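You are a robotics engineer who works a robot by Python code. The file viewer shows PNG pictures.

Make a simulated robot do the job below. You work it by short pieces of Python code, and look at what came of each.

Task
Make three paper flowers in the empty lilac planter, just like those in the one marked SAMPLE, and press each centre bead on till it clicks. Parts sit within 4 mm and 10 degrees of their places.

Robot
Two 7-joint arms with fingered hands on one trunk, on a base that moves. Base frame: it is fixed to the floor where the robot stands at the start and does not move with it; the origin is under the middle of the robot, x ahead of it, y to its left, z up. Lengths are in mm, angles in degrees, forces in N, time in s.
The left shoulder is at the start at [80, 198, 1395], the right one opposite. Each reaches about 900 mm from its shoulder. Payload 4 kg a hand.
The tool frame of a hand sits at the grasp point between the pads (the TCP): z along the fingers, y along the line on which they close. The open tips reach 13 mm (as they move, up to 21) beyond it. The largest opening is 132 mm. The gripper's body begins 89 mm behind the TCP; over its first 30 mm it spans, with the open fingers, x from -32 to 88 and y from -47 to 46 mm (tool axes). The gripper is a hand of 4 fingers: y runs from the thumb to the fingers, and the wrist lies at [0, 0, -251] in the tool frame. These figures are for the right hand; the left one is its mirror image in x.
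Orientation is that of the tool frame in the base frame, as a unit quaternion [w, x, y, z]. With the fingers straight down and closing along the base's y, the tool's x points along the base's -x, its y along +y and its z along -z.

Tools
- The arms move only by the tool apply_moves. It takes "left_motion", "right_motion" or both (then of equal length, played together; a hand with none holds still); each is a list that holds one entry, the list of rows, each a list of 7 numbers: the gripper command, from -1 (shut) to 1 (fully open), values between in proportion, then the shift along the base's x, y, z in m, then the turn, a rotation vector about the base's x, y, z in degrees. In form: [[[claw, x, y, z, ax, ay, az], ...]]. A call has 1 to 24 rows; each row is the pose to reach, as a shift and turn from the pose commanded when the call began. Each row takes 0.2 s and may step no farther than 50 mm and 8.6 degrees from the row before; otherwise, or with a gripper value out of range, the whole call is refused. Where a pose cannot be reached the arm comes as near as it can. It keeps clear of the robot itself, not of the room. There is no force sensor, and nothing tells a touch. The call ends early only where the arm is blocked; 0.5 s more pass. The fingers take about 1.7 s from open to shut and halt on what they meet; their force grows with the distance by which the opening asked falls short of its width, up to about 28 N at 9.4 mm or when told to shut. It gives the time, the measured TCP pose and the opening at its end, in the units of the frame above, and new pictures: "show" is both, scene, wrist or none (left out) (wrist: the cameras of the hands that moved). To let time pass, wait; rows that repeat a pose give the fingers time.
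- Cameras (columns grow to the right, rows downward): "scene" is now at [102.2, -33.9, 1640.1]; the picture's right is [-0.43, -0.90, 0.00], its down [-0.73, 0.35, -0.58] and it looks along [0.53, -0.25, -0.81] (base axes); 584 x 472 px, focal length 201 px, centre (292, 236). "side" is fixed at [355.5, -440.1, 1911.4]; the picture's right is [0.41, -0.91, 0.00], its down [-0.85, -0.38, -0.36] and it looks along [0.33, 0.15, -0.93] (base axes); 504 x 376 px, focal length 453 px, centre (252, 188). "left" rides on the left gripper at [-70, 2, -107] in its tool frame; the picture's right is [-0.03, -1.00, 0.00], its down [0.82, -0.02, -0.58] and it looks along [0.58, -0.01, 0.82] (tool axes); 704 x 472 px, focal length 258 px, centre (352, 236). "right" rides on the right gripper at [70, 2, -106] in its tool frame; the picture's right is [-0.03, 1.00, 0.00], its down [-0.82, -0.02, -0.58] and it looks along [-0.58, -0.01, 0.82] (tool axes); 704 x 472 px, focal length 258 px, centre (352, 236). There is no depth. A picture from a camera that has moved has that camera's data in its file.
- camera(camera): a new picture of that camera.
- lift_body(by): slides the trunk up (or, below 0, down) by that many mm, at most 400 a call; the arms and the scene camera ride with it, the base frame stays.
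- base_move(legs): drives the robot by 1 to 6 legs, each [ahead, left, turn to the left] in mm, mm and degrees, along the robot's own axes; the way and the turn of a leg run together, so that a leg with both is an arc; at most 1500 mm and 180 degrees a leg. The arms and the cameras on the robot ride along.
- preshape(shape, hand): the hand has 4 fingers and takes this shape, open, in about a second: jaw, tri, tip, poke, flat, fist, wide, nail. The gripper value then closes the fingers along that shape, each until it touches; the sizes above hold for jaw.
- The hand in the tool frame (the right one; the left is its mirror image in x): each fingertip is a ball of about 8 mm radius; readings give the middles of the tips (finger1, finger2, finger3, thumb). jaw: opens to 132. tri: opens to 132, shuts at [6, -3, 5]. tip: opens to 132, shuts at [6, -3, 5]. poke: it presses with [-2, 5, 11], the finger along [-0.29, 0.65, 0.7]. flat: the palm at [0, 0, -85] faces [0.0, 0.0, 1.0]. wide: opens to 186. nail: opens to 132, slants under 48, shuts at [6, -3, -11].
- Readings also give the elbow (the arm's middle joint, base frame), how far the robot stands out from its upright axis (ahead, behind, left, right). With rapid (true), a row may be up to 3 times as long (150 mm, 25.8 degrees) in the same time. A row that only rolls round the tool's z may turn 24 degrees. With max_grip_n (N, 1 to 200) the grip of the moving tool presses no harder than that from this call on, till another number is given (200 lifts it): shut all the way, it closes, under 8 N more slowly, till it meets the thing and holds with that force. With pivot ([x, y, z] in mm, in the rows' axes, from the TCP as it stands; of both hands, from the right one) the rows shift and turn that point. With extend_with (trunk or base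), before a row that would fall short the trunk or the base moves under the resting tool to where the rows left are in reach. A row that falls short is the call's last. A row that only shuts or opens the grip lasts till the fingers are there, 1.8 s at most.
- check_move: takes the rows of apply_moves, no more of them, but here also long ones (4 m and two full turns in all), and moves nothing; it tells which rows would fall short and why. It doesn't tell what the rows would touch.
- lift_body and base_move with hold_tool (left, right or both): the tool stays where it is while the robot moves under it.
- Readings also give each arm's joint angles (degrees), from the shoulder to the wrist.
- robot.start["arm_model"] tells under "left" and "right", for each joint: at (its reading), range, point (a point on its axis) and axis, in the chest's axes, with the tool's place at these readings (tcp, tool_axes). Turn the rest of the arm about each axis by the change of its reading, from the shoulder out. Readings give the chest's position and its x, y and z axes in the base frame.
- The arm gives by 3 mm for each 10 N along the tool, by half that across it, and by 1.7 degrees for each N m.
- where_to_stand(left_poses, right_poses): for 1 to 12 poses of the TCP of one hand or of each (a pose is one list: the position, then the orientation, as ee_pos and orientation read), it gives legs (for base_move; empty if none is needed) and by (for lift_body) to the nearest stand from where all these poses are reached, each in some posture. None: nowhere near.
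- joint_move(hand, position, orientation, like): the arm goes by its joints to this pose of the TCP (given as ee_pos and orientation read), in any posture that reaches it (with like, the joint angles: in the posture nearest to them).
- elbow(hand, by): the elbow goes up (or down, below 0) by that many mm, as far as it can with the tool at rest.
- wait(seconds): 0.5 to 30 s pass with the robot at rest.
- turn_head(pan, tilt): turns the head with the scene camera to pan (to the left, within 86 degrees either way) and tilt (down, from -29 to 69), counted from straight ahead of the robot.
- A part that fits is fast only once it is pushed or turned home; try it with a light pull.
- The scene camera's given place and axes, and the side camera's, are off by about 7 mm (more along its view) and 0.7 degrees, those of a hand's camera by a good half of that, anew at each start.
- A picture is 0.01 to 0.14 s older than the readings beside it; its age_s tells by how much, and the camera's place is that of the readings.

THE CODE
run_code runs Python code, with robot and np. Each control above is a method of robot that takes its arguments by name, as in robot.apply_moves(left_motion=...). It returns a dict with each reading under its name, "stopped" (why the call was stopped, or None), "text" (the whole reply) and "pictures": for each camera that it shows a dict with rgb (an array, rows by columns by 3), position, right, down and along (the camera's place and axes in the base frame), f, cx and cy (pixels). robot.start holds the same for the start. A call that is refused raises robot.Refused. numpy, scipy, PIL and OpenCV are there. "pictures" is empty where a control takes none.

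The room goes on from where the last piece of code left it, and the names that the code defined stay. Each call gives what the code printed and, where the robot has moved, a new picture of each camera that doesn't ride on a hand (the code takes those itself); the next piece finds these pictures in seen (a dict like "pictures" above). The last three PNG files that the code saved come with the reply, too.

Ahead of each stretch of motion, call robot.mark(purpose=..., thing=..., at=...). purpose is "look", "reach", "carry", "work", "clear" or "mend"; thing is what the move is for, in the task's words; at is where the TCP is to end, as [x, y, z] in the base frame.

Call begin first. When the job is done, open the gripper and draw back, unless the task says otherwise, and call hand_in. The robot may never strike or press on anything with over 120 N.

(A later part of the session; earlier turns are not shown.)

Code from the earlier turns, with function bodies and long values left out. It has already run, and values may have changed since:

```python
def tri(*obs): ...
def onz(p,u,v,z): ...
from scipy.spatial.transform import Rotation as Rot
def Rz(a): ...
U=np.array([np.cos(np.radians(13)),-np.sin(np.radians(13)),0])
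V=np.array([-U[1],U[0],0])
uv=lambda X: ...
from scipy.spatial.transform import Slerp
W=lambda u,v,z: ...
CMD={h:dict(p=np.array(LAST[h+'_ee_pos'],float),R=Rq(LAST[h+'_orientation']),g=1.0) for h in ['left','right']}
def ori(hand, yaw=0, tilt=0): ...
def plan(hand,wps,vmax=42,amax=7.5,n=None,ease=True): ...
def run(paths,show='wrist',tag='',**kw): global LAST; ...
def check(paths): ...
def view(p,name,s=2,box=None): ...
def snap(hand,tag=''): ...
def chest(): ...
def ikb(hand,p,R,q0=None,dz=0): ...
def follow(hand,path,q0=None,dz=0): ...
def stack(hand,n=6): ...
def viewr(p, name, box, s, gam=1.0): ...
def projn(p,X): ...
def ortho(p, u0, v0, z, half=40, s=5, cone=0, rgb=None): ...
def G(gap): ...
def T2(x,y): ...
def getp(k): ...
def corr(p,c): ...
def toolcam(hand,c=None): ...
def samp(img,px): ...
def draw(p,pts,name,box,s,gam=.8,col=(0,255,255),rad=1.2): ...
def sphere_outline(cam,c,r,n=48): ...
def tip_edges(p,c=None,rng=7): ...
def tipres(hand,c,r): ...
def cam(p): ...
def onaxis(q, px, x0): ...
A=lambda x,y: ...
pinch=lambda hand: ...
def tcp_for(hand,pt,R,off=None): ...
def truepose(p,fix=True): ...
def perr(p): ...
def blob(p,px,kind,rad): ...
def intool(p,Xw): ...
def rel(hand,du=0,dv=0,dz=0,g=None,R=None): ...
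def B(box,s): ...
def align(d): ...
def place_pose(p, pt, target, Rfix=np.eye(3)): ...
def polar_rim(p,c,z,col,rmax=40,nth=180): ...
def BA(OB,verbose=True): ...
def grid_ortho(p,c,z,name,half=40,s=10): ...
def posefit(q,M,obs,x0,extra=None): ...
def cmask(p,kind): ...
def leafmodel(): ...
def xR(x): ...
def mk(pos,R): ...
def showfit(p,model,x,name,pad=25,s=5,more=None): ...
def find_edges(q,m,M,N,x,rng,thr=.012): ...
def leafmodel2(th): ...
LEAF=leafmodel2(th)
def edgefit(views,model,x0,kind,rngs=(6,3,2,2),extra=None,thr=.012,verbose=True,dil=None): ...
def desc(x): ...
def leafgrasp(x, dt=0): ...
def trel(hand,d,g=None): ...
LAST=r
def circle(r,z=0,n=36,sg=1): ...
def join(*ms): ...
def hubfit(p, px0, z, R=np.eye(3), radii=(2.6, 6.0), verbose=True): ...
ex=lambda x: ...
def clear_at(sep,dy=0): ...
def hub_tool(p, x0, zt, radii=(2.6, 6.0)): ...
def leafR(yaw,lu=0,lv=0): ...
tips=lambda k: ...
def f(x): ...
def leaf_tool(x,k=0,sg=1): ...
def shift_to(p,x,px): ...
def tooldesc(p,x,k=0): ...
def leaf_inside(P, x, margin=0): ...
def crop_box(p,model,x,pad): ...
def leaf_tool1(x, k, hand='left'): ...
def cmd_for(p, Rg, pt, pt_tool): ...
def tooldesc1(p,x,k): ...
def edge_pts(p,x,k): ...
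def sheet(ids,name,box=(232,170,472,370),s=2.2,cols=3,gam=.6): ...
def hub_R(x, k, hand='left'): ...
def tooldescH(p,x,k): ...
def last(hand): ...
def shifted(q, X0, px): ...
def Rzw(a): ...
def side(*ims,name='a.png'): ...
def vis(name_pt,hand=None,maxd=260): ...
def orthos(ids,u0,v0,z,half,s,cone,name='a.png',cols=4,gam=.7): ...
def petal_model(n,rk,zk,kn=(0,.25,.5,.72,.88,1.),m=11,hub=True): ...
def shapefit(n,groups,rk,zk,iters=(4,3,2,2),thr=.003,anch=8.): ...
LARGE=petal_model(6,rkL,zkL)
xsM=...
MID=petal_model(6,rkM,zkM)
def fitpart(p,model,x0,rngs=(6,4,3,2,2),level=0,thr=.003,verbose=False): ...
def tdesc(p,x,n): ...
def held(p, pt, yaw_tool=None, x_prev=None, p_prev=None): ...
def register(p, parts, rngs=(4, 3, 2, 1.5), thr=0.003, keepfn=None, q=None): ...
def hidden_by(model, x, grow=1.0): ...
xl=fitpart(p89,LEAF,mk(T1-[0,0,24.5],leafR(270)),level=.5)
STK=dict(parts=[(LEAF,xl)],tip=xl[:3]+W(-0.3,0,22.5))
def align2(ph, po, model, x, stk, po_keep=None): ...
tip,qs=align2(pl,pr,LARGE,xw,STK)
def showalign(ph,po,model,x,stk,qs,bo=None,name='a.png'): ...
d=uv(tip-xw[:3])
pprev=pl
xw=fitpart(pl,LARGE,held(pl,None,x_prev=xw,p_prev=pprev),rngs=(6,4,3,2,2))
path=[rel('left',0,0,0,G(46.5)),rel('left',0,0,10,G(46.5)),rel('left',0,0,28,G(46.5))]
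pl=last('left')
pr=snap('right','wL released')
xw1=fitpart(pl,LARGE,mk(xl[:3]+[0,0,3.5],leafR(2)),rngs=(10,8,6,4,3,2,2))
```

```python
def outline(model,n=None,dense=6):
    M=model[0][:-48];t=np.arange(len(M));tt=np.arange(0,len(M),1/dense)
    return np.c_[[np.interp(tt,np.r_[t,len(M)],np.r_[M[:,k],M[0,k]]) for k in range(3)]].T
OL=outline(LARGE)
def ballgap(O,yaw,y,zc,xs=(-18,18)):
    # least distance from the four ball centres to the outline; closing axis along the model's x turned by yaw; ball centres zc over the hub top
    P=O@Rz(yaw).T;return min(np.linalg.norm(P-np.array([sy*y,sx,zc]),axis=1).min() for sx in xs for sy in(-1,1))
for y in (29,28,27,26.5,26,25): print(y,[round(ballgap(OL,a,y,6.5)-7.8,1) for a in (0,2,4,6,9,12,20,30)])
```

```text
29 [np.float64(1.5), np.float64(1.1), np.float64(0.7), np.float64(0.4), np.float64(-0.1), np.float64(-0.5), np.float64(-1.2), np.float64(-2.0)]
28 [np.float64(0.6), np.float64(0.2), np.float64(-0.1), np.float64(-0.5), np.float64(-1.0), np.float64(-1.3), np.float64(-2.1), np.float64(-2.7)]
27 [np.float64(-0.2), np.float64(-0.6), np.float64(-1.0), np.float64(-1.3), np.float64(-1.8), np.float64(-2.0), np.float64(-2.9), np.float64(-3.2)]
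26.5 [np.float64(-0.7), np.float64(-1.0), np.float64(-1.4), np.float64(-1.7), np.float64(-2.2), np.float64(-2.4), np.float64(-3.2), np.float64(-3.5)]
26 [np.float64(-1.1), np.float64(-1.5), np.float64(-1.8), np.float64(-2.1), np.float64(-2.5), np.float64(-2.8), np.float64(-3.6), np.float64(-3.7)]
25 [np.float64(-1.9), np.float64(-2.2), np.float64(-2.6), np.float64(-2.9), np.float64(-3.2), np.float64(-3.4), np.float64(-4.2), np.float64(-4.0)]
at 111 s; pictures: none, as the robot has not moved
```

```python
robot.mark(purpose='mend',thing='large white layer, turning it to match the sample',at=(CMD['left']['p']-[0,0,28]).tolist())
pg,Rc=cmd_for(pl,truepose(pl)[1],xw1[:3],(-0.3,-0.2,-4.6))
c=CMD['left']
path=[(c['p']*.4+pg*.6,Rc,G(45)),(pg,Rc,G(43)),(pg,Rc,G(40))]
r=run({'left':path},tag='wL knob',max_grip_n=200)
pa=last('left');xa=fitpart(pa,LARGE,xw1,rngs=(8,6,4,3,2,2));print(tdesc(pa,xa,6),LAST['left_fingertips'])
a_=np.degrees(np.arctan2(xR(xa)[:,0]@V,xR(xa)[:,0]@U));turn=1.9-a_-1.5
path=[(pg,Rzw(turn*k)@Rc,G(40)) for k in(.3,.65,1)]
r=run({'left':path},tag='wL turned')
pl=last('left');xa=fitpart(pl,LARGE,mk(xa[:3],leafR(3)),rngs=(10,8,6,4,3,2,2));print(tdesc(pl,xa,6))
pr=snap('right');side(showfit(pl,LARGE,xa,None,pad=35,s=4),viewr(pr,None,(295,100,395,200),7,.7))
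```

```text
left t 112.1 uvz [ 654.8 -147.1  926.4] err [-0.4 -0.1 -0.1] rot [0.14, -0.08, -0.12] gap 39.7 q [-31.0, 0.6, 38.9, 66.9, 129.5, 135.0, -62.7] chest 1401.2
tool [-0.1, -0.2, -4.0] tilt x,y [-0.7, -0.0] petal from tool x 28.7 | hub [ 655.  -147.1  929.5] lean u,v [0.3, 0.4] yaw 18.4 [[-18.1, 26.8, -11.9], [18.1, 26.6, -11.2], [18.2, -27.2, -10.4], [-19.2, -28.1, -10.3]]
left t 113.1 uvz [ 655.1 -146.4  927.1] err [-0.1  0.6  0.6] rot [0.32, 0.16, -0.05] gap 38.9 q [-31.1, -0.4, 41.4, 64.6, 130.2, 134.0, -80.0] chest 1401.2
tool [0.2, -0.0, -4.3] tilt x,y [-0.3, 0.3] petal from tool x 22.7 | hub [ 654.3 -147.5  929.9] lean u,v [0.2, 0.1] yaw 6.4
at 113 s; pictures: scene, side, a.png
```

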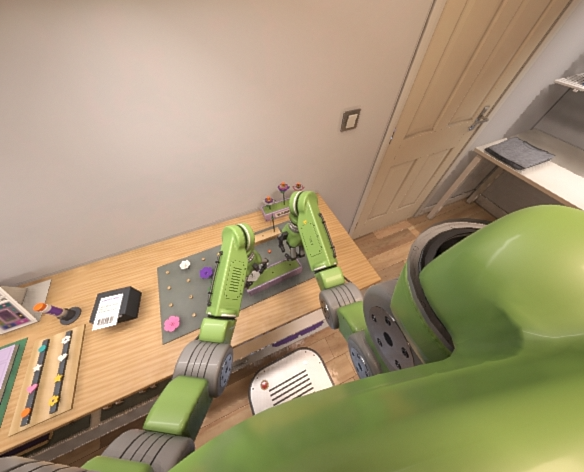

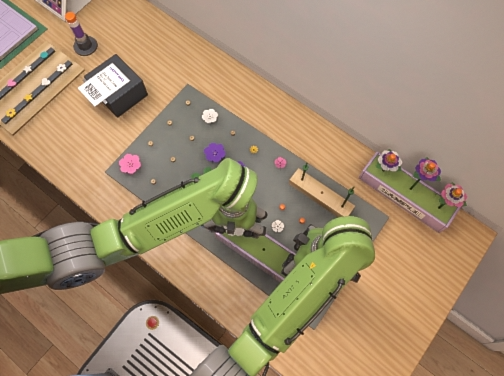

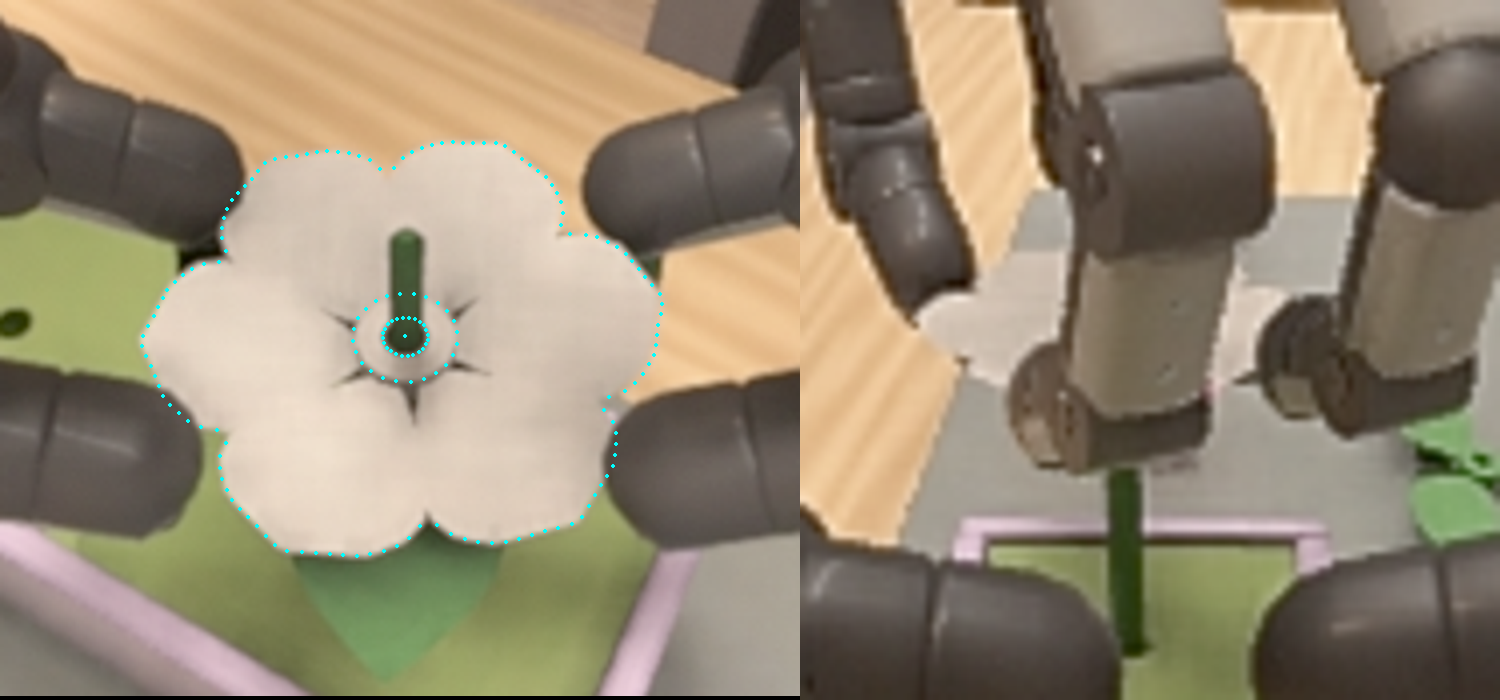

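```python
Rn=Rzw(-4.8)@CMD['left']['R']
robot.mark(purpose='clear',thing='large white layer on the first stem',at=(CMD['left']['p']+[0,0,32]).tolist())
path=[rel('left',0,0,0,G(40),Rn),rel('left',0,0,0,G(40),Rn),rel('left',0,0,3,G(45),Rn),rel('left',0,0,14,G(46),Rn),rel('left',0,0,32,G(42),Rn)]
r=run({'left':path},tag='wL done')
pl=last('left');pr=snap('right','wL done')
xw1=fitpart(pl,LARGE,mk(xa[:3],leafR(2)),rngs=(8,6,4,3,2,2));print(tdesc(pl,xw1,6))
xl1=mk(xw1[:3]-[0,0,3.7],leafR(270))
qr=register(pr,[(LARGE,xw1)])
side(draw(pl,projn(cam(pl),np.vstack([LARGE[0]@xR(xw1).T+xw1[:3],LEAF[0]@xR(xl1).T+xl1[:3],xw1[:3]+[0,0,19]])),None,(270,235,440,400),5,.8),draw(pr,projn(qr,np.vstack([LARGE[0]@xR(xw1).T+xw1[:3],LEAF[0]@xR(xl1).T+xl1[:3],xw1[:3]+[0,0,19]])),None,(300,110,385,190),11,.7))
```

```text
left t 114.5 uvz [ 654.9 -146.3  957.5] err [-0.3  0.7 -1. ] rot [0.01, -0.11, 0.01] gap 41.5 q [-31.0, -2.5, 48.1, 63.7, 125.5, 140.4, -89.4] chest 1401.1
tool [0.7, -0.4, 27.6] tilt x,y [-0.9, -0.2] petal from tool x 22.6 | hub [ 653.9 -147.3  930.2] lean u,v [0.6, 0.2] yaw 1.8
  reg right [1.51, -1.56] inl 128 / 180
at 114 s; pictures: scene, side, a.png
```

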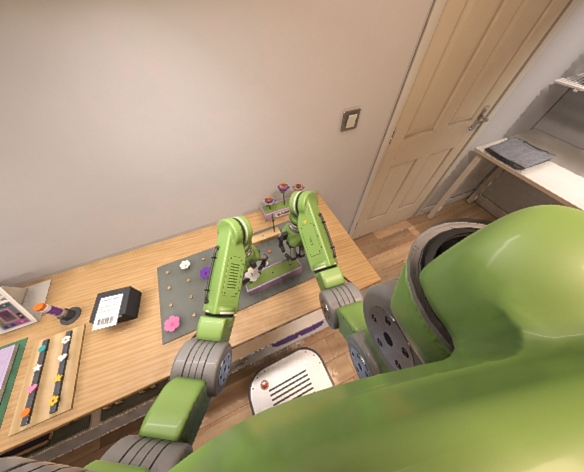

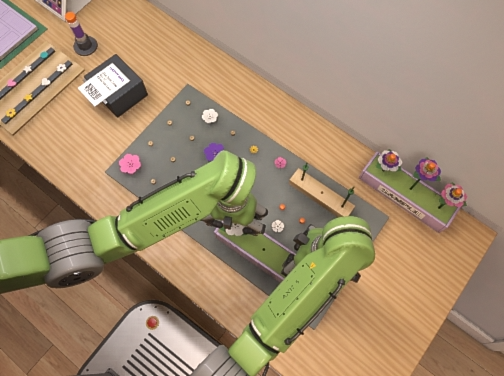

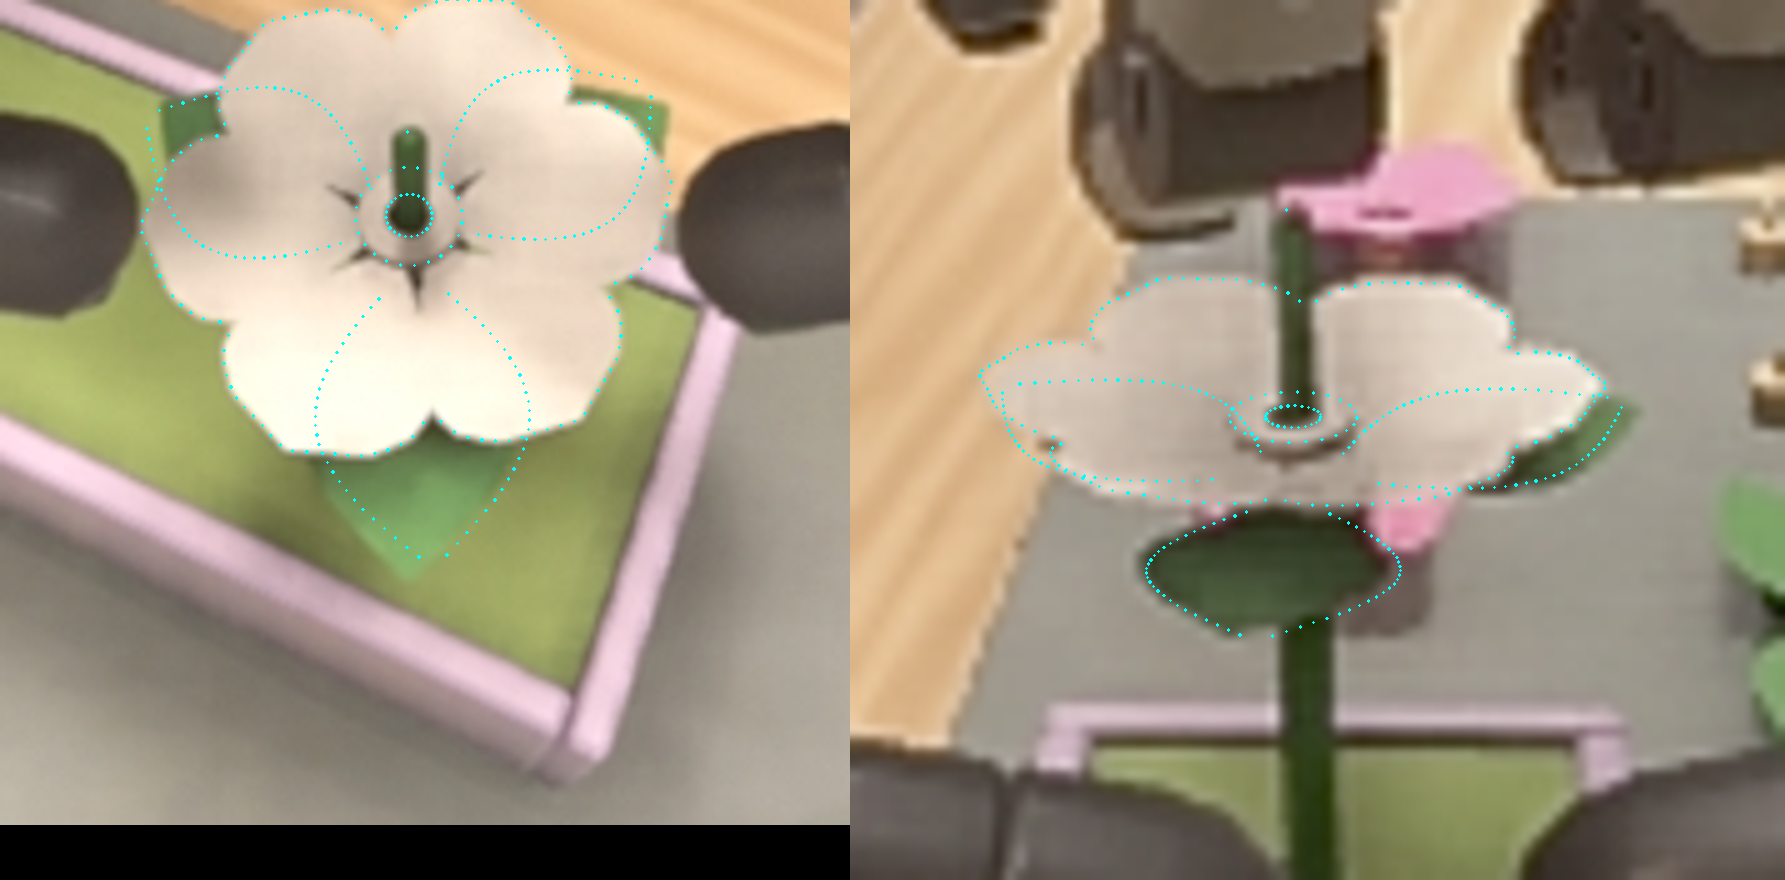

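```python
xl1=mk(xw1[:3]+W(0.3,0.6,-3.7),leafR(267.5))
STK=dict(parts=[(LARGE,xw1)],tip=xw1[:3]+W(0.3,0,19))
OM=outline(MID)
def near_gap(O,yaw,y,zc):
    P=O@Rz(yaw).T;d=np.linalg.norm(P-np.array([y,0,zc]),axis=1);i=d.argmin();return round(d[i]-7.8,1),np.round(P[i],1).tolist()
for zc in (2.8,8,9.5,10.5): print(zc,[(y,near_gap(OM,30,y,zc)) for y in (27,25,23,21.5,20)])
Rg=ori('left',200.2,0);goal=W(796.6,-42.4,838.7)-Rg@np.array([-18.3,0,11])
sl=Slerp([0,1],Rot.from_matrix([CMD['left']['R'],Rg]))
pL=plan('left',[(W(715,-100,950),sl(.5).as_matrix(),G(39)),(goal+W(-8,-6,30),Rg,G(38)),(goal,Rg,G(38))],vmax=42)
print(len(pL));check({'left':pL})
robot.mark(purpose='reach',thing='middle purple layer',at=(goal-[0,0,12]).tolist())
r=run({'left':pL},tag='pM hover')
pl=last('left');xm=fitpart(pl,MID,xsM[0]);print(tdesc(pl,xm,6),LAST['left_fingertips'])
showfit(pl,MID,xm,'a.png',pad=60,s=5)
```

```text
2.8 [(27, (np.float64(-0.3), [19.9, -2.6, 3.0])), (25, (np.float64(-2.1), [19.9, -2.6, 3.0])), (23, (np.float64(-3.9), [19.5, -1.8, 2.8])), (21.5, (np.float64(-5.2), [19.4, 1.6, 2.8])), (20, (np.float64(-6.2), [18.9, -1.1, 2.6]))]
8 [(27, (np.float64(1.2), [20.0, -2.9, 3.1])), (25, (np.float64(-0.2), [19.9, -2.6, 3.0])), (23, (np.float64(-1.4), [19.9, -2.6, 3.0])), (21.5, (np.float64(-2.0), [19.7, 2.1, 2.9])), (20, (np.float64(-2.3), [19.4, 1.6, 2.8]))]
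9.5 [(27, (np.float64(2.1), [20.1, 3.1, 3.1])), (25, (np.float64(0.8), [19.9, -2.6, 3.0])), (23, (np.float64(-0.2), [19.9, -2.6, 3.0])), (21.5, (np.float64(-0.6), [19.8, 2.4, 3.0])), (20, (np.float64(-0.9), [19.5, 1.8, 2.8]))]
10.5 [(27, (np.float64(2.8), [20.1, -3.3, 3.1])), (25, (np.float64(1.6), [20.0, 2.8, 3.0])), (23, (np.float64(0.7), [19.9, -2.6, 3.0])), (21.5, (np.float64(0.3), [19.9, -2.6, 3.0])), (20, (np.float64(0.1), [19.6, 1.9, 2.9]))]
6
6 rows: every row is in reach
left fingertips at the last pose, as now bent (base frame): [[763.0, -191.0, 860.0], [727.0, -195.0, 860.0], [734.0, -253.0, 860.0], [771.0, -248.0, 860.0]]
left t 116.2 uvz [779.2 -47.3 847.8] err [-0.2  1.4 -1.9] rot [0.11, 0.01, -0.2] gap 38.0 q [-14.3, 25.2, 19.2, 42.3, 147.0, 104.6, -89.1] chest 1403.2
tool [-16.9, -0.8, 10.3] tilt x,y [-0.5, 0.3] petal from tool x -0.3 | hub [794.2 -42.  837.9] lean u,v [0.3, 0.5] yaw 80.3 [[-18.3, 26.6, -10.7], [18.2, 27.2, -11.4], [17.9, -26.2, -11.1], [-18.7, -26.8, -11.4]]
at 116 s; pictures: scene, side, a.png
```

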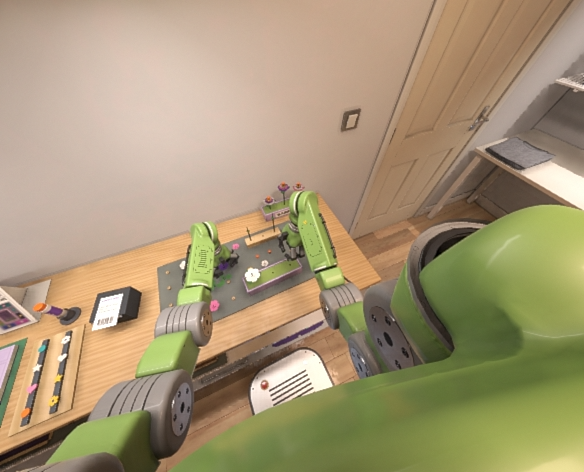

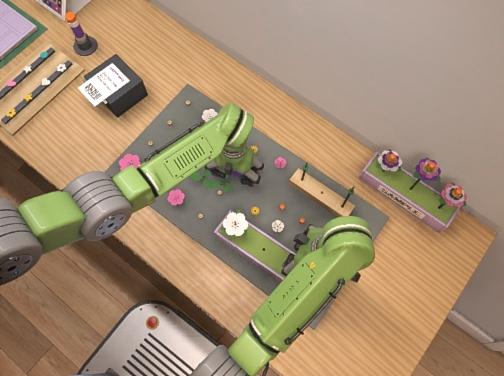

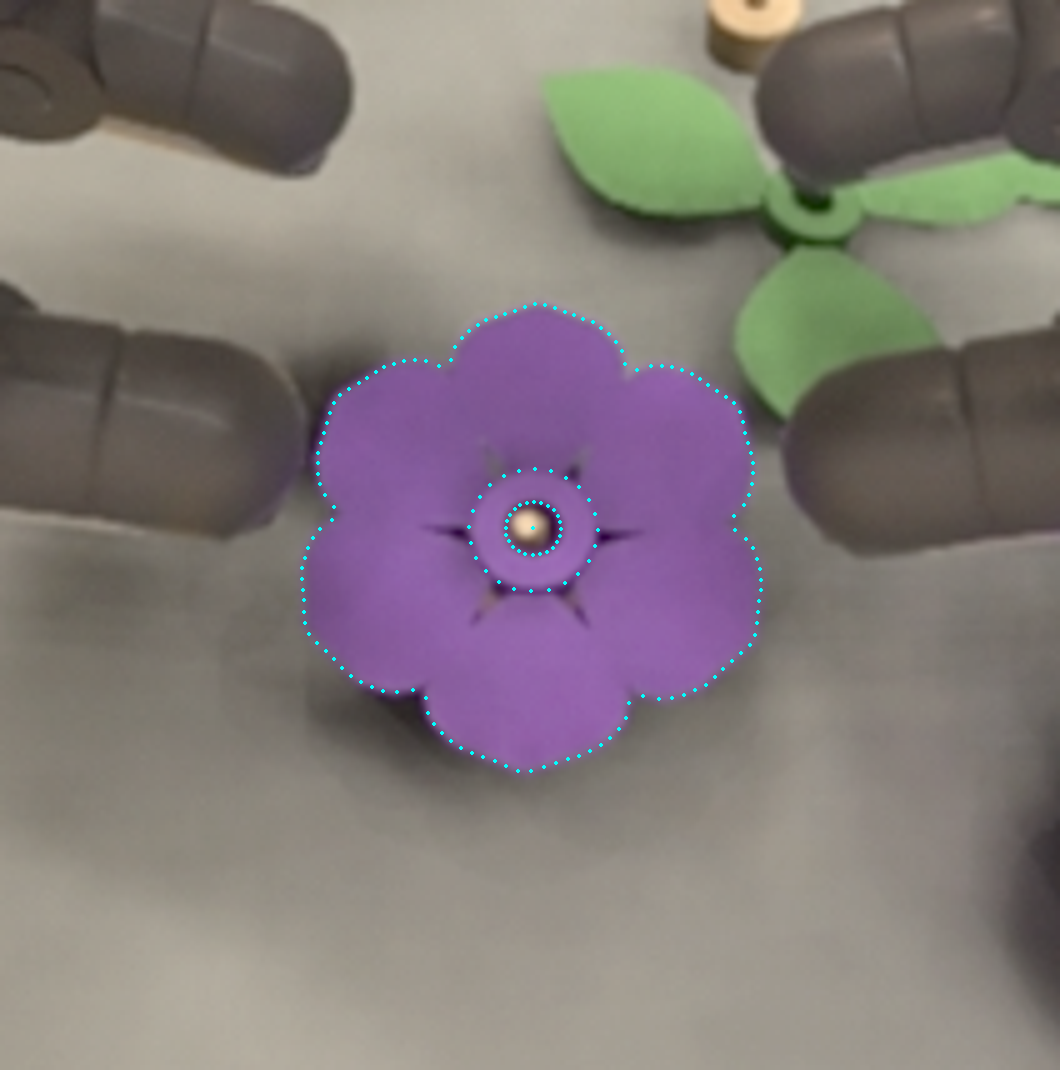

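```python
d=np.array([1.6,-1.15,12.0])
path=[trel('left',d*[1,1,.55]),trel('left',d)]
r=run({'left':path},tag='pM down')
pa=last('left');xm=fitpart(pa,MID,xm);print(tdesc(pa,xm,6))
e=intool(pa,xm[:3])-np.array([-18.5,0.3,-1.7]);print(e)
if np.abs(e).max()<1.6:
    e=np.where(np.abs(e)>.5,e,0)
    r=run({'left':[trel('left',e,G(33)),trel('left',e,G(20))]},tag='pM close',max_grip_n=1.8)
    pl=last('left');xm=fitpart(pl,MID,xm);print(tdesc(pl,xm,6),LAST['left_fingertips'])
    side(showfit(pa,MID,xm,None,pad=25,s=5),showfit(pl,MID,xm,None,pad=25,s=5))
```

```text
left t 117.0 uvz [778.4 -49.5 838.6] err [0.1 0.9 0.9] rot [0.01, -0.11, -0.09] gap 38.0 q [-14.6, 26.0, 17.4, 41.4, 148.2, 102.0, -87.5] chest 1403.2
tool [-19.0, 0.8, -0.9] tilt x,y [-0.6, 0.2] petal from tool x -0.2 | hub [795.2 -42.4 837.9] lean u,v [0.3, 0.4] yaw 80.3
[-0.5  0.5  0.8]
left t 117.8 uvz [778.7 -47.3 836.5] err [ 0.6  2.5 -0.4] rot [0.13, -0.22, -0.2] gap 34.7 q [-14.5, 26.3, 17.1, 41.2, 148.4, 101.5, -87.4] chest 1403.2
tool [-18.5, 0.2, -1.8] tilt x,y [-0.3, -0.4] petal from tool x -0.8 | hub [796.9 -42.2 837.9] lean u,v [0.1, -0.3] yaw 80.9 [[-17.8, 24.3, -10.6], [18.6, 24.1, -11.6], [18.4, -24.0, -11.3], [-20.1, -25.1, -10.9]]
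at 118 s; pictures: scene, side, a.png
```

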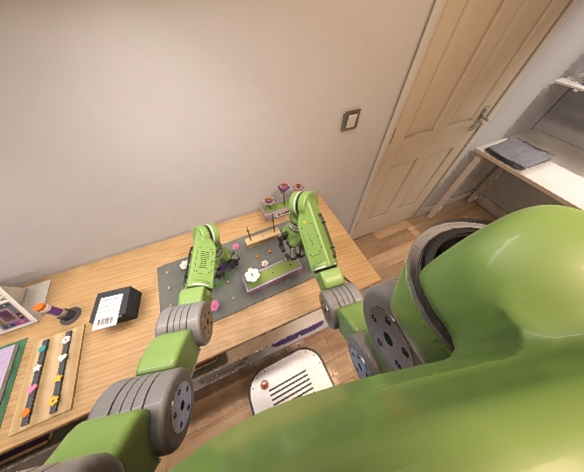

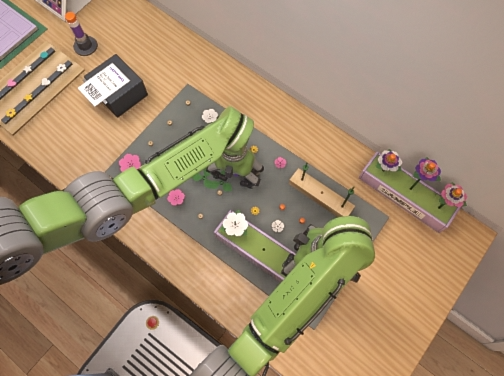

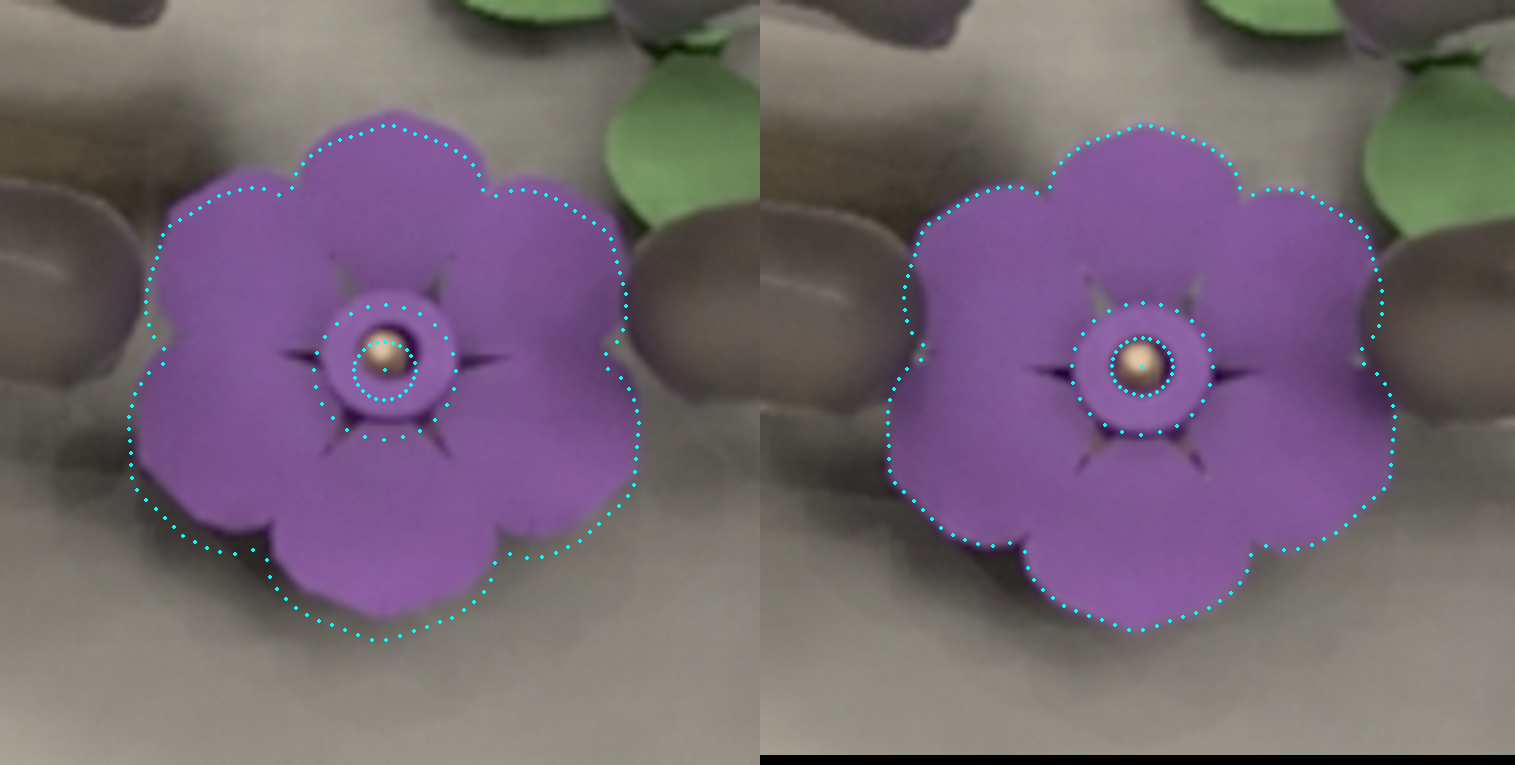

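```python
r=run({'left':[trel('left',(0,0,0))]*3},tag='pM closed')
pl=last('left');xm=fitpart(pl,MID,xm);print(tdesc(pl,xm,6),LAST['left_fingertips'])
viewr(pl,'a.png',(270,185,440,345),6,.7)
```

```text
left t 118.5 uvz [778.7 -47.2 836.5] err [ 0.5  2.6 -0.4] rot [0.13, -0.22, -0.09] gap 32.9 q [-14.5, 26.3, 17.1, 41.2, 148.4, 101.5, -87.4] chest 1403.2
tool [-18.4, 0.0, -1.6] tilt x,y [-0.7, 0.3] petal from tool x -0.9 | hub [796.8 -42.3 837.8] lean u,v [0.3, 0.5] yaw 81.0 [[-17.8, 24.3, -10.6], [18.3, 22.5, -12.3], [17.0, -22.9, -11.0], [-20.1, -25.1, -10.9]]
at 119 s; pictures: scene, side, a.png
```

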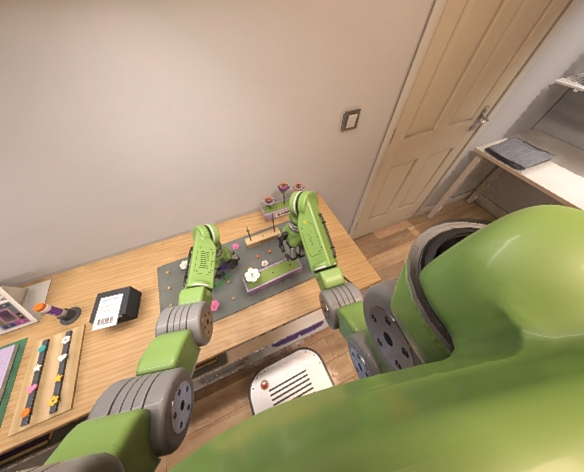

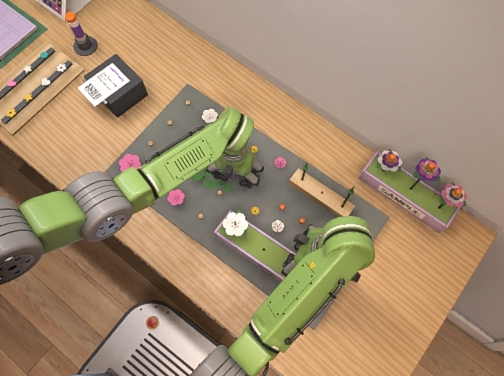

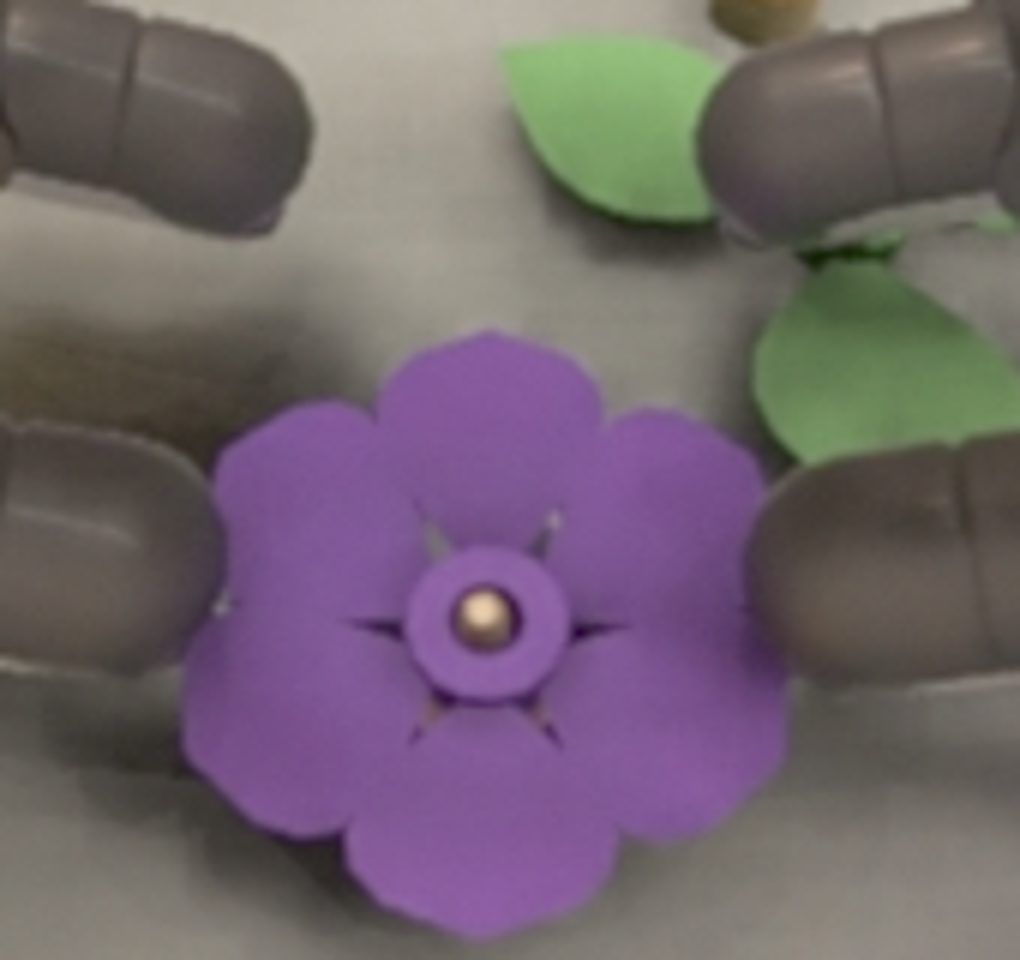

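```python
robot.mark(purpose='carry',thing='middle purple layer',at=W(640,-155,935).tolist())
path=[trel('left',(0,0,-z)) for z in (1,2.5,4.5,7,10)]
pprev=pl;r=run({'left':path},tag='pM lift')
pl=last('left');xm=fitpart(pl,MID,held(pl,None,x_prev=xm,p_prev=pprev),rngs=(8,6,4,3,2,2));print(tdesc(pl,xm,6),LAST['left_fingertips'])
side(viewr(pprev,None,(270,185,440,345),5,.7),viewr(pl,None,(270,185,440,345),5,.7))
```

```text
left t 120.0 uvz [779.3 -49.8 845.2] err [ 1.1  0.1 -1.7] rot [0.13, -0.22, -0.2] gap 29.3 q [-14.6, 25.1, 18.9, 42.4, 147.3, 104.0, -88.5] chest 1403.2
tool [-18.5, 0.4, 0.9] tilt x,y [1.9, 1.2] petal from tool x -0.8 | hub [795.6 -42.5 845. ] lean u,v [-2.3, 0.4] yaw 80.9 [[-17.8, 22.4, -9.7], [18.0, 21.6, -12.3], [18.3, -19.9, -11.7], [-19.8, -22.9, -11.1]]
at 120 s; pictures: scene, side, a.png
```

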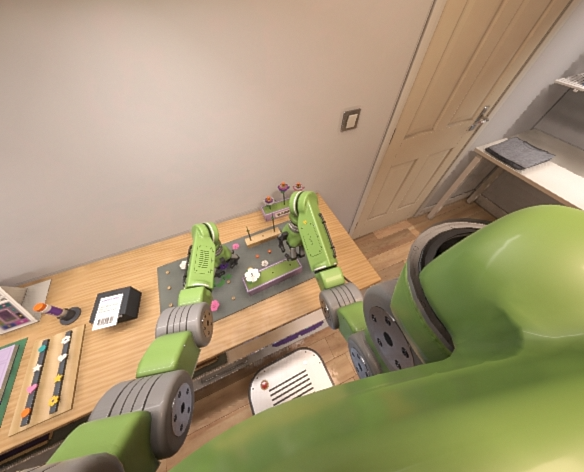

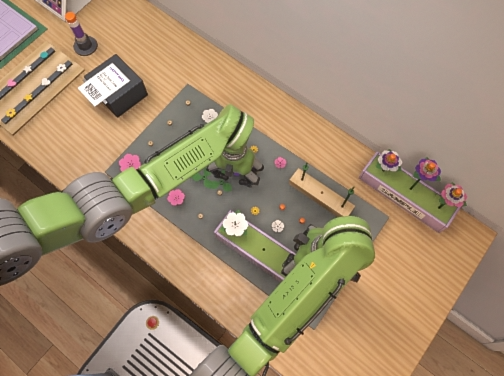

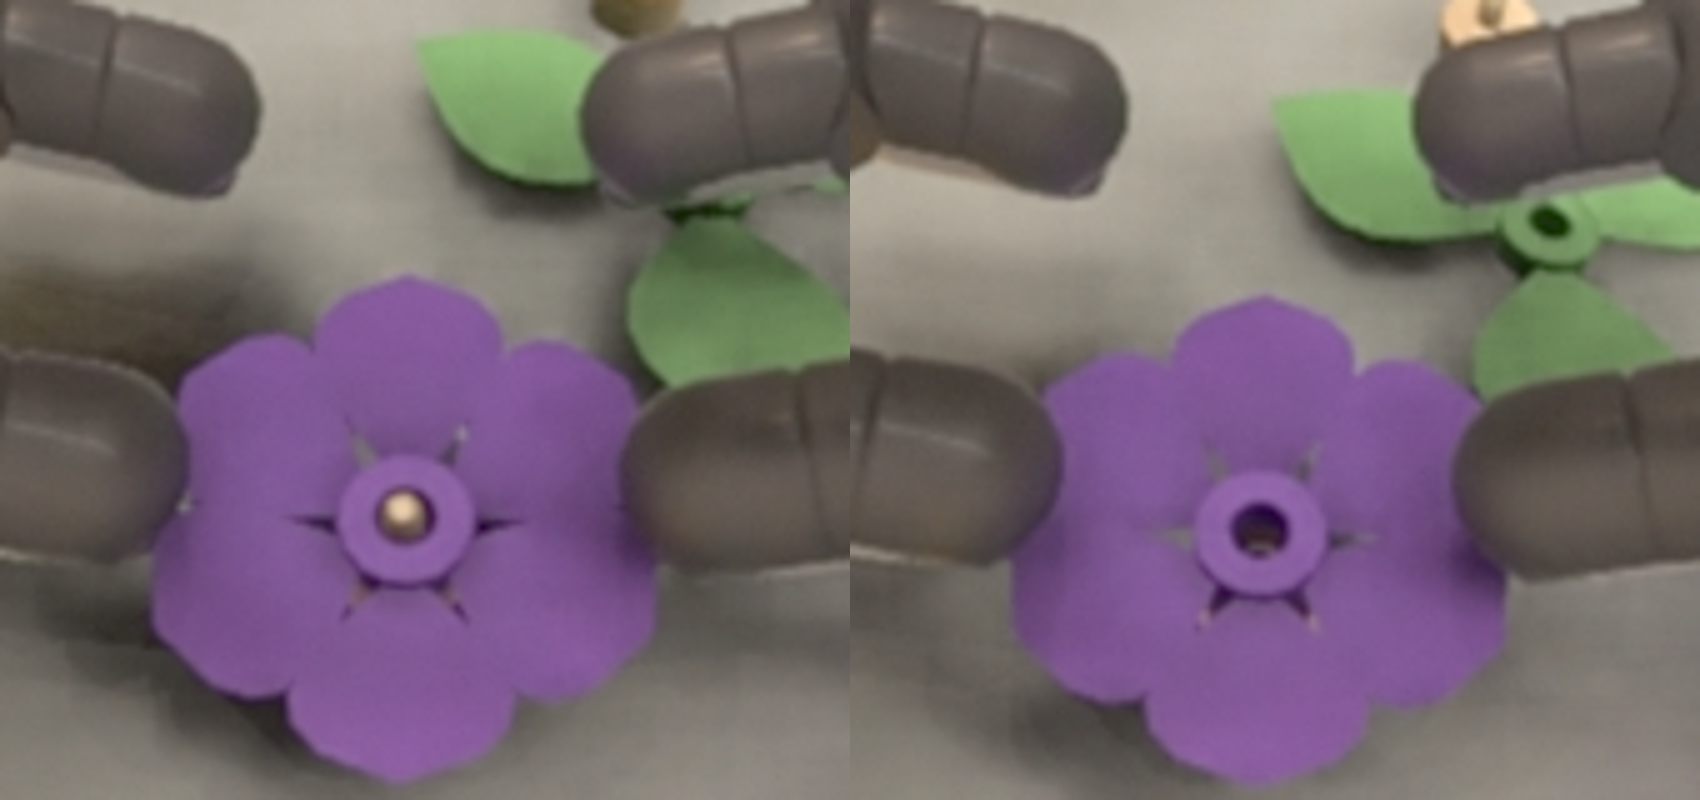

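```python
r=robot.wait(seconds=1.5);LAST=r
pprev=pl;pl=snap('left','pM wait');xm=fitpart(pl,MID,held(pl,None,x_prev=xm,p_prev=pprev),rngs=(8,6,4,3,2,2));print(tdesc(pl,xm,6),LAST['left_fingertips'])
side(viewr(pprev,None,(270,185,440,345),5,.7),viewr(pl,None,(270,185,440,345),5,.7))
```

```text
tool [-18.4, 0.5, 1.1] tilt x,y [1.5, 1.3] petal from tool x -0.7 | hub [795.1 -42.1 845.1] lean u,v [-2.0, 0.7] yaw 80.8 [[-17.8, 22.4, -9.7], [18.0, 21.6, -12.3], [18.3, -19.9, -11.7], [-19.8, -22.9, -11.1]]
at 121 s; pictures: scene, side, a.png
```

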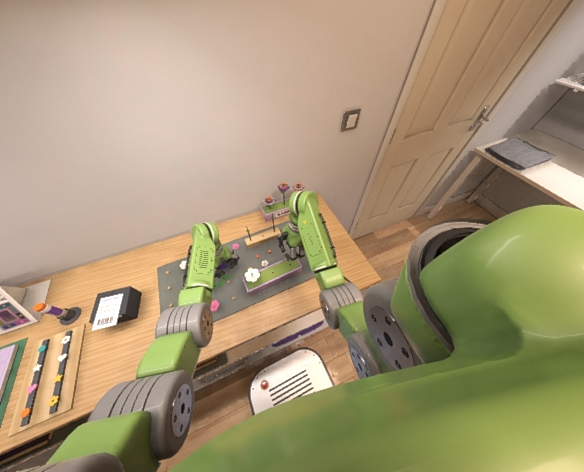

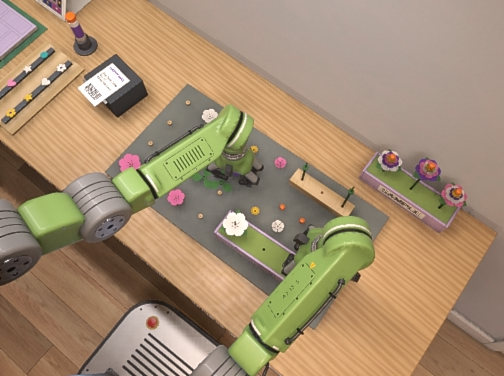

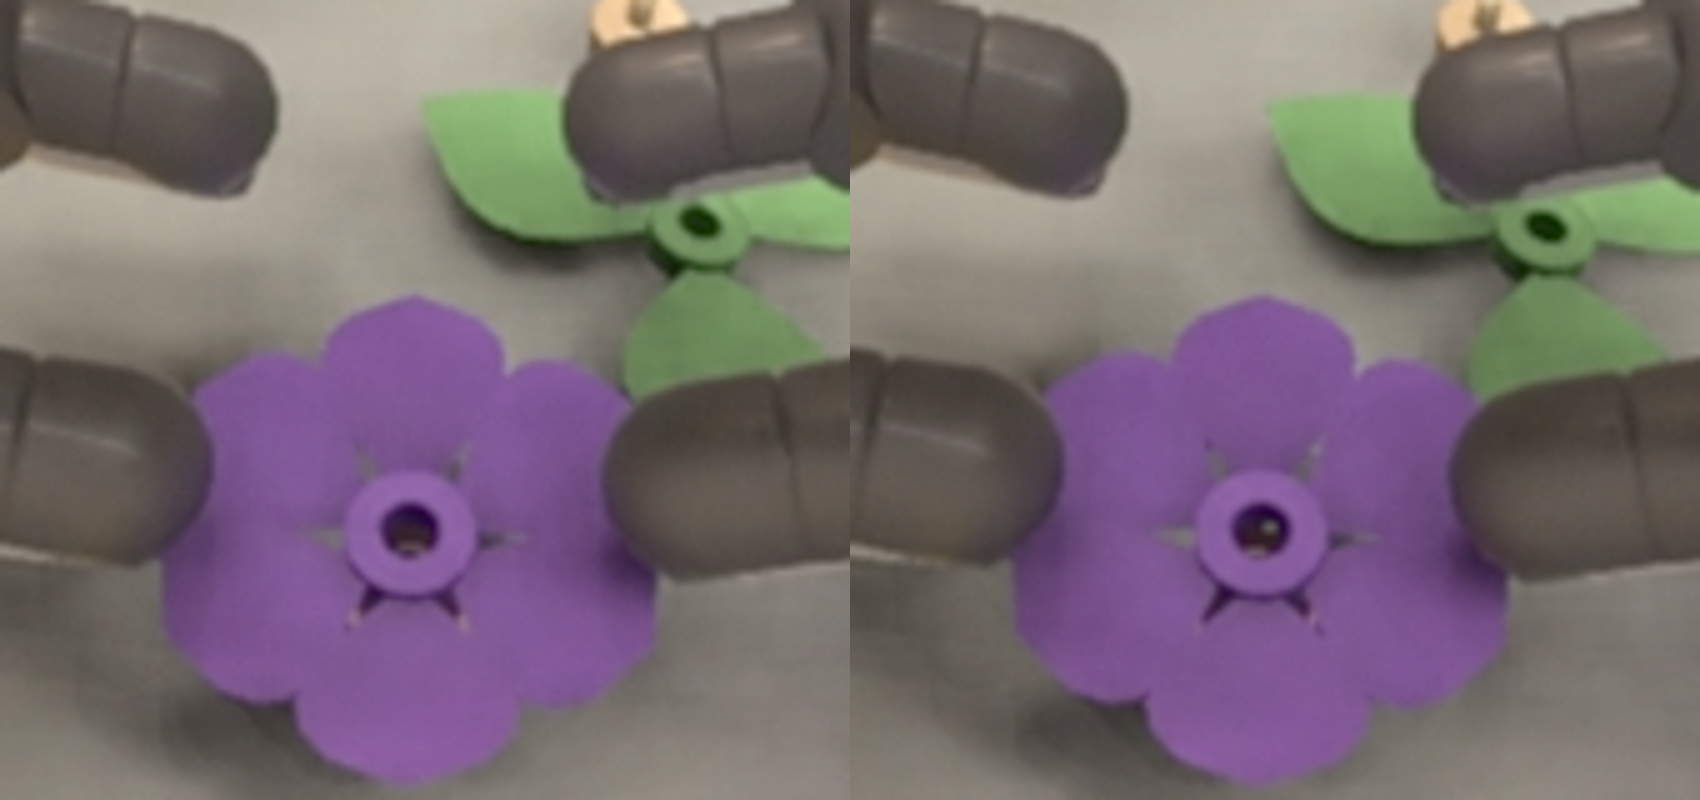

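```python
mt=intool(pl,xm[:3])
Rp=ori('left',211.1,0);goal=W(655.3,-145.8,949.2)+[0,0,9.5]-Rp@mt
c=CMD['left']['p'];sl=Slerp([0,1],Rot.from_matrix([CMD['left']['R'],Rp]))
pL=plan('left',[(c+W(-4,-3,28),sl(.1).as_matrix()),(W(725,-90,945),sl(.6).as_matrix()),(goal+W(22,14,5),Rp),(goal,Rp)],vmax=30,amax=6)
print(len(pL),[np.round(uv(p[0])).tolist() for p in pL]);check({'left':pL})
pprev=pl;r=run({'left':pL},tag='pM over')
pl=last('left');pr=snap('right','pM over')
xm=fitpart(pl,MID,held(pl,None,x_prev=xm,p_prev=pprev),rngs=(6,4,3,2,2));print(tdesc(pl,xm,6))
tip,qs=align2(pl,pr,MID,xm,STK)
def showalign(ph,po,model,x,stk,qs,name='a.png',bh=(250,210,450,410)):
    Ms=np.vstack([m[0]@xR(x_).T+x_[:3] for m,x_ in stk['parts']]+[stk['tip']]);Mh=model[0]@xR(x).T+x[:3]
    c_=np.array([704,472])-projn(qs[1],stk['tip']);bo=(int(c_[0])-45,int(c_[1])-35,int(c_[0])+45,int(c_[1])+45)
    side(draw(ph,np.vstack([projn(cam(ph),Mh),projn(qs[0],Ms)]),None,bh,4,.7),draw(po,np.vstack([projn(qs[2],Mh),projn(qs[1],Ms)]),None,bo,10,.7),name=name)
showalign(pl,pr,MID,xm,STK,qs)
```

```text
9 [[776.0, -51.0, 865.0], [769.0, -57.0, 891.0], [755.0, -68.0, 916.0], [736.0, -81.0, 937.0], [718.0, -96.0, 949.0], [697.0, -114.0, 958.0], [674.0, -133.0, 964.0], [651.0, -149.0, 963.0], [640.0, -156.0, 960.0]]
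9 rows: every row is in reach
left fingertips at the last pose, as now bent (base frame): [[598.0, -267.0, 970.0], [565.0, -280.0, 972.0], [577.0, -320.0, 972.0], [613.0, -310.0, 971.0]]
left t 124.3 uvz [ 638.1 -155.   961.9] err [-1.6  0.7  2.1] rot [-0.11, -0.02, -0.38] gap 29.1 q [-32.9, -4.3, 48.6, 66.2, 123.9, 142.8, -82.9] chest 1401.6
tool [-18.3, 0.6, 1.5] tilt x,y [1.9, 2.2] petal from tool x -0.7 | hub [ 654.4 -144.8  958.7] lean u,v [-2.8, 1.0] yaw 91.3
  reg left [-0.38, 1.2] inl 73 / 75
  reg right [1.35, -1.6] inl 117 / 180
  reg right [-0.74, 3.28] inl 52 / 180
tip [ 656.5 -145.8  953.8] [0.4, 0.4] hub [ 654.4 -144.8  958.7] tip-hub [ 2.1 -1.  -4.9]
at 124 s; pictures: scene, side, a.png
```

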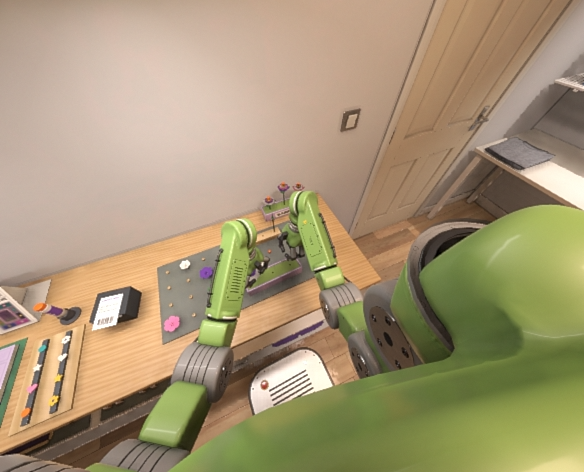

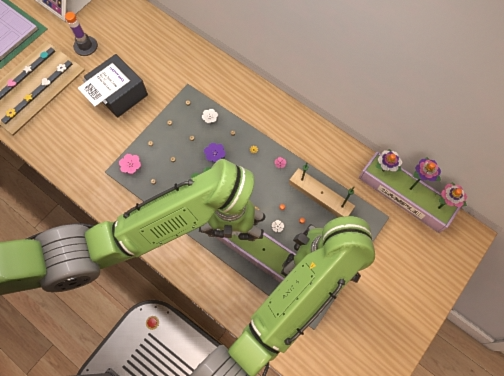

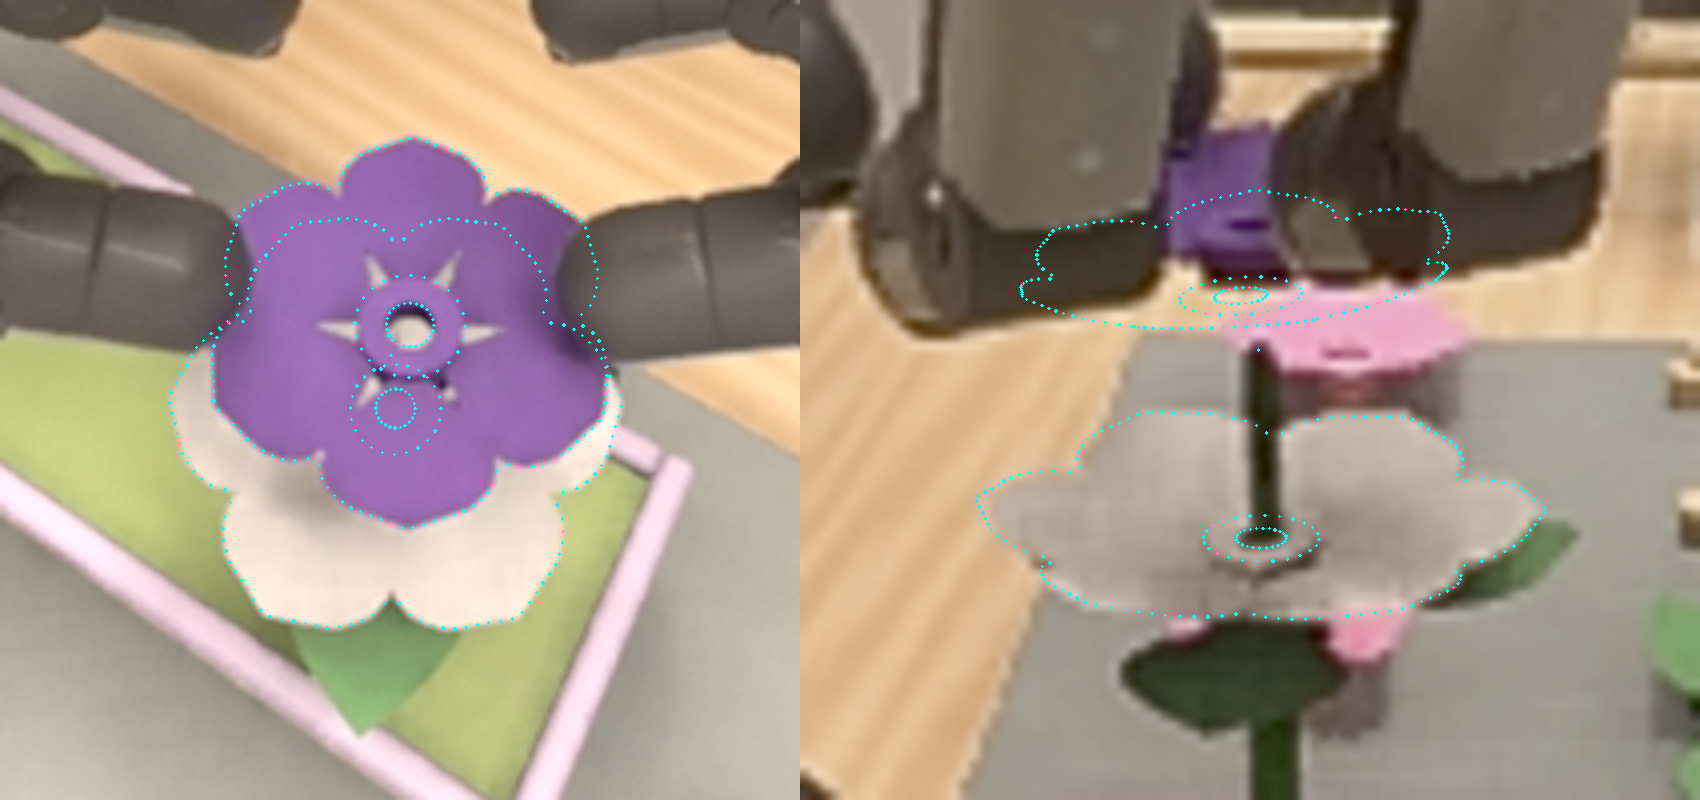

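```python
def bo_of(q,stk):
    c_=np.array([704,472])-projn(q,stk['tip']);return (int(c_[0])-45,int(c_[1])-35,int(c_[0])+45,int(c_[1])+45)
def align3(ph,po,x,stk,qs,px):
    qo_h=shifted(cam(po),x[:3],px)
    tip,res=tri((cam(ph),*projn(qs[0],stk['tip'])),(qo_h,*projn(qs[1],stk['tip'])))
    print('tip',uv(tip),res,'hub',uv(x[:3]),'tip-hub',uv(tip-x[:3]));return tip
tip=align3(pl,pr,xm,STK,qs,B(bo_of(qs[1],STK),10)(451,225))
xs_=fitpart(pl,(LARGE[0][:-48],LARGE[1][:-48]),xw1,level=2);print('stack by left alone',uv(xs_[:3]+STK['tip']-xw1[:3]))
print('on known z',uv(onz(cam(pl),*projn(qs[0],STK['tip']),949.2)))
```

```text
tip [ 655.  -147.2  947.7] [0.0, 0.0] hub [ 654.4 -144.8  958.7] tip-hub [  0.6  -2.4 -11. ]
stack by left alone [ 655.3 -147.   948.7]
on known z [ 655.4 -146.9  949.2]
at 124 s; pictures: none, as the robot has not moved
```

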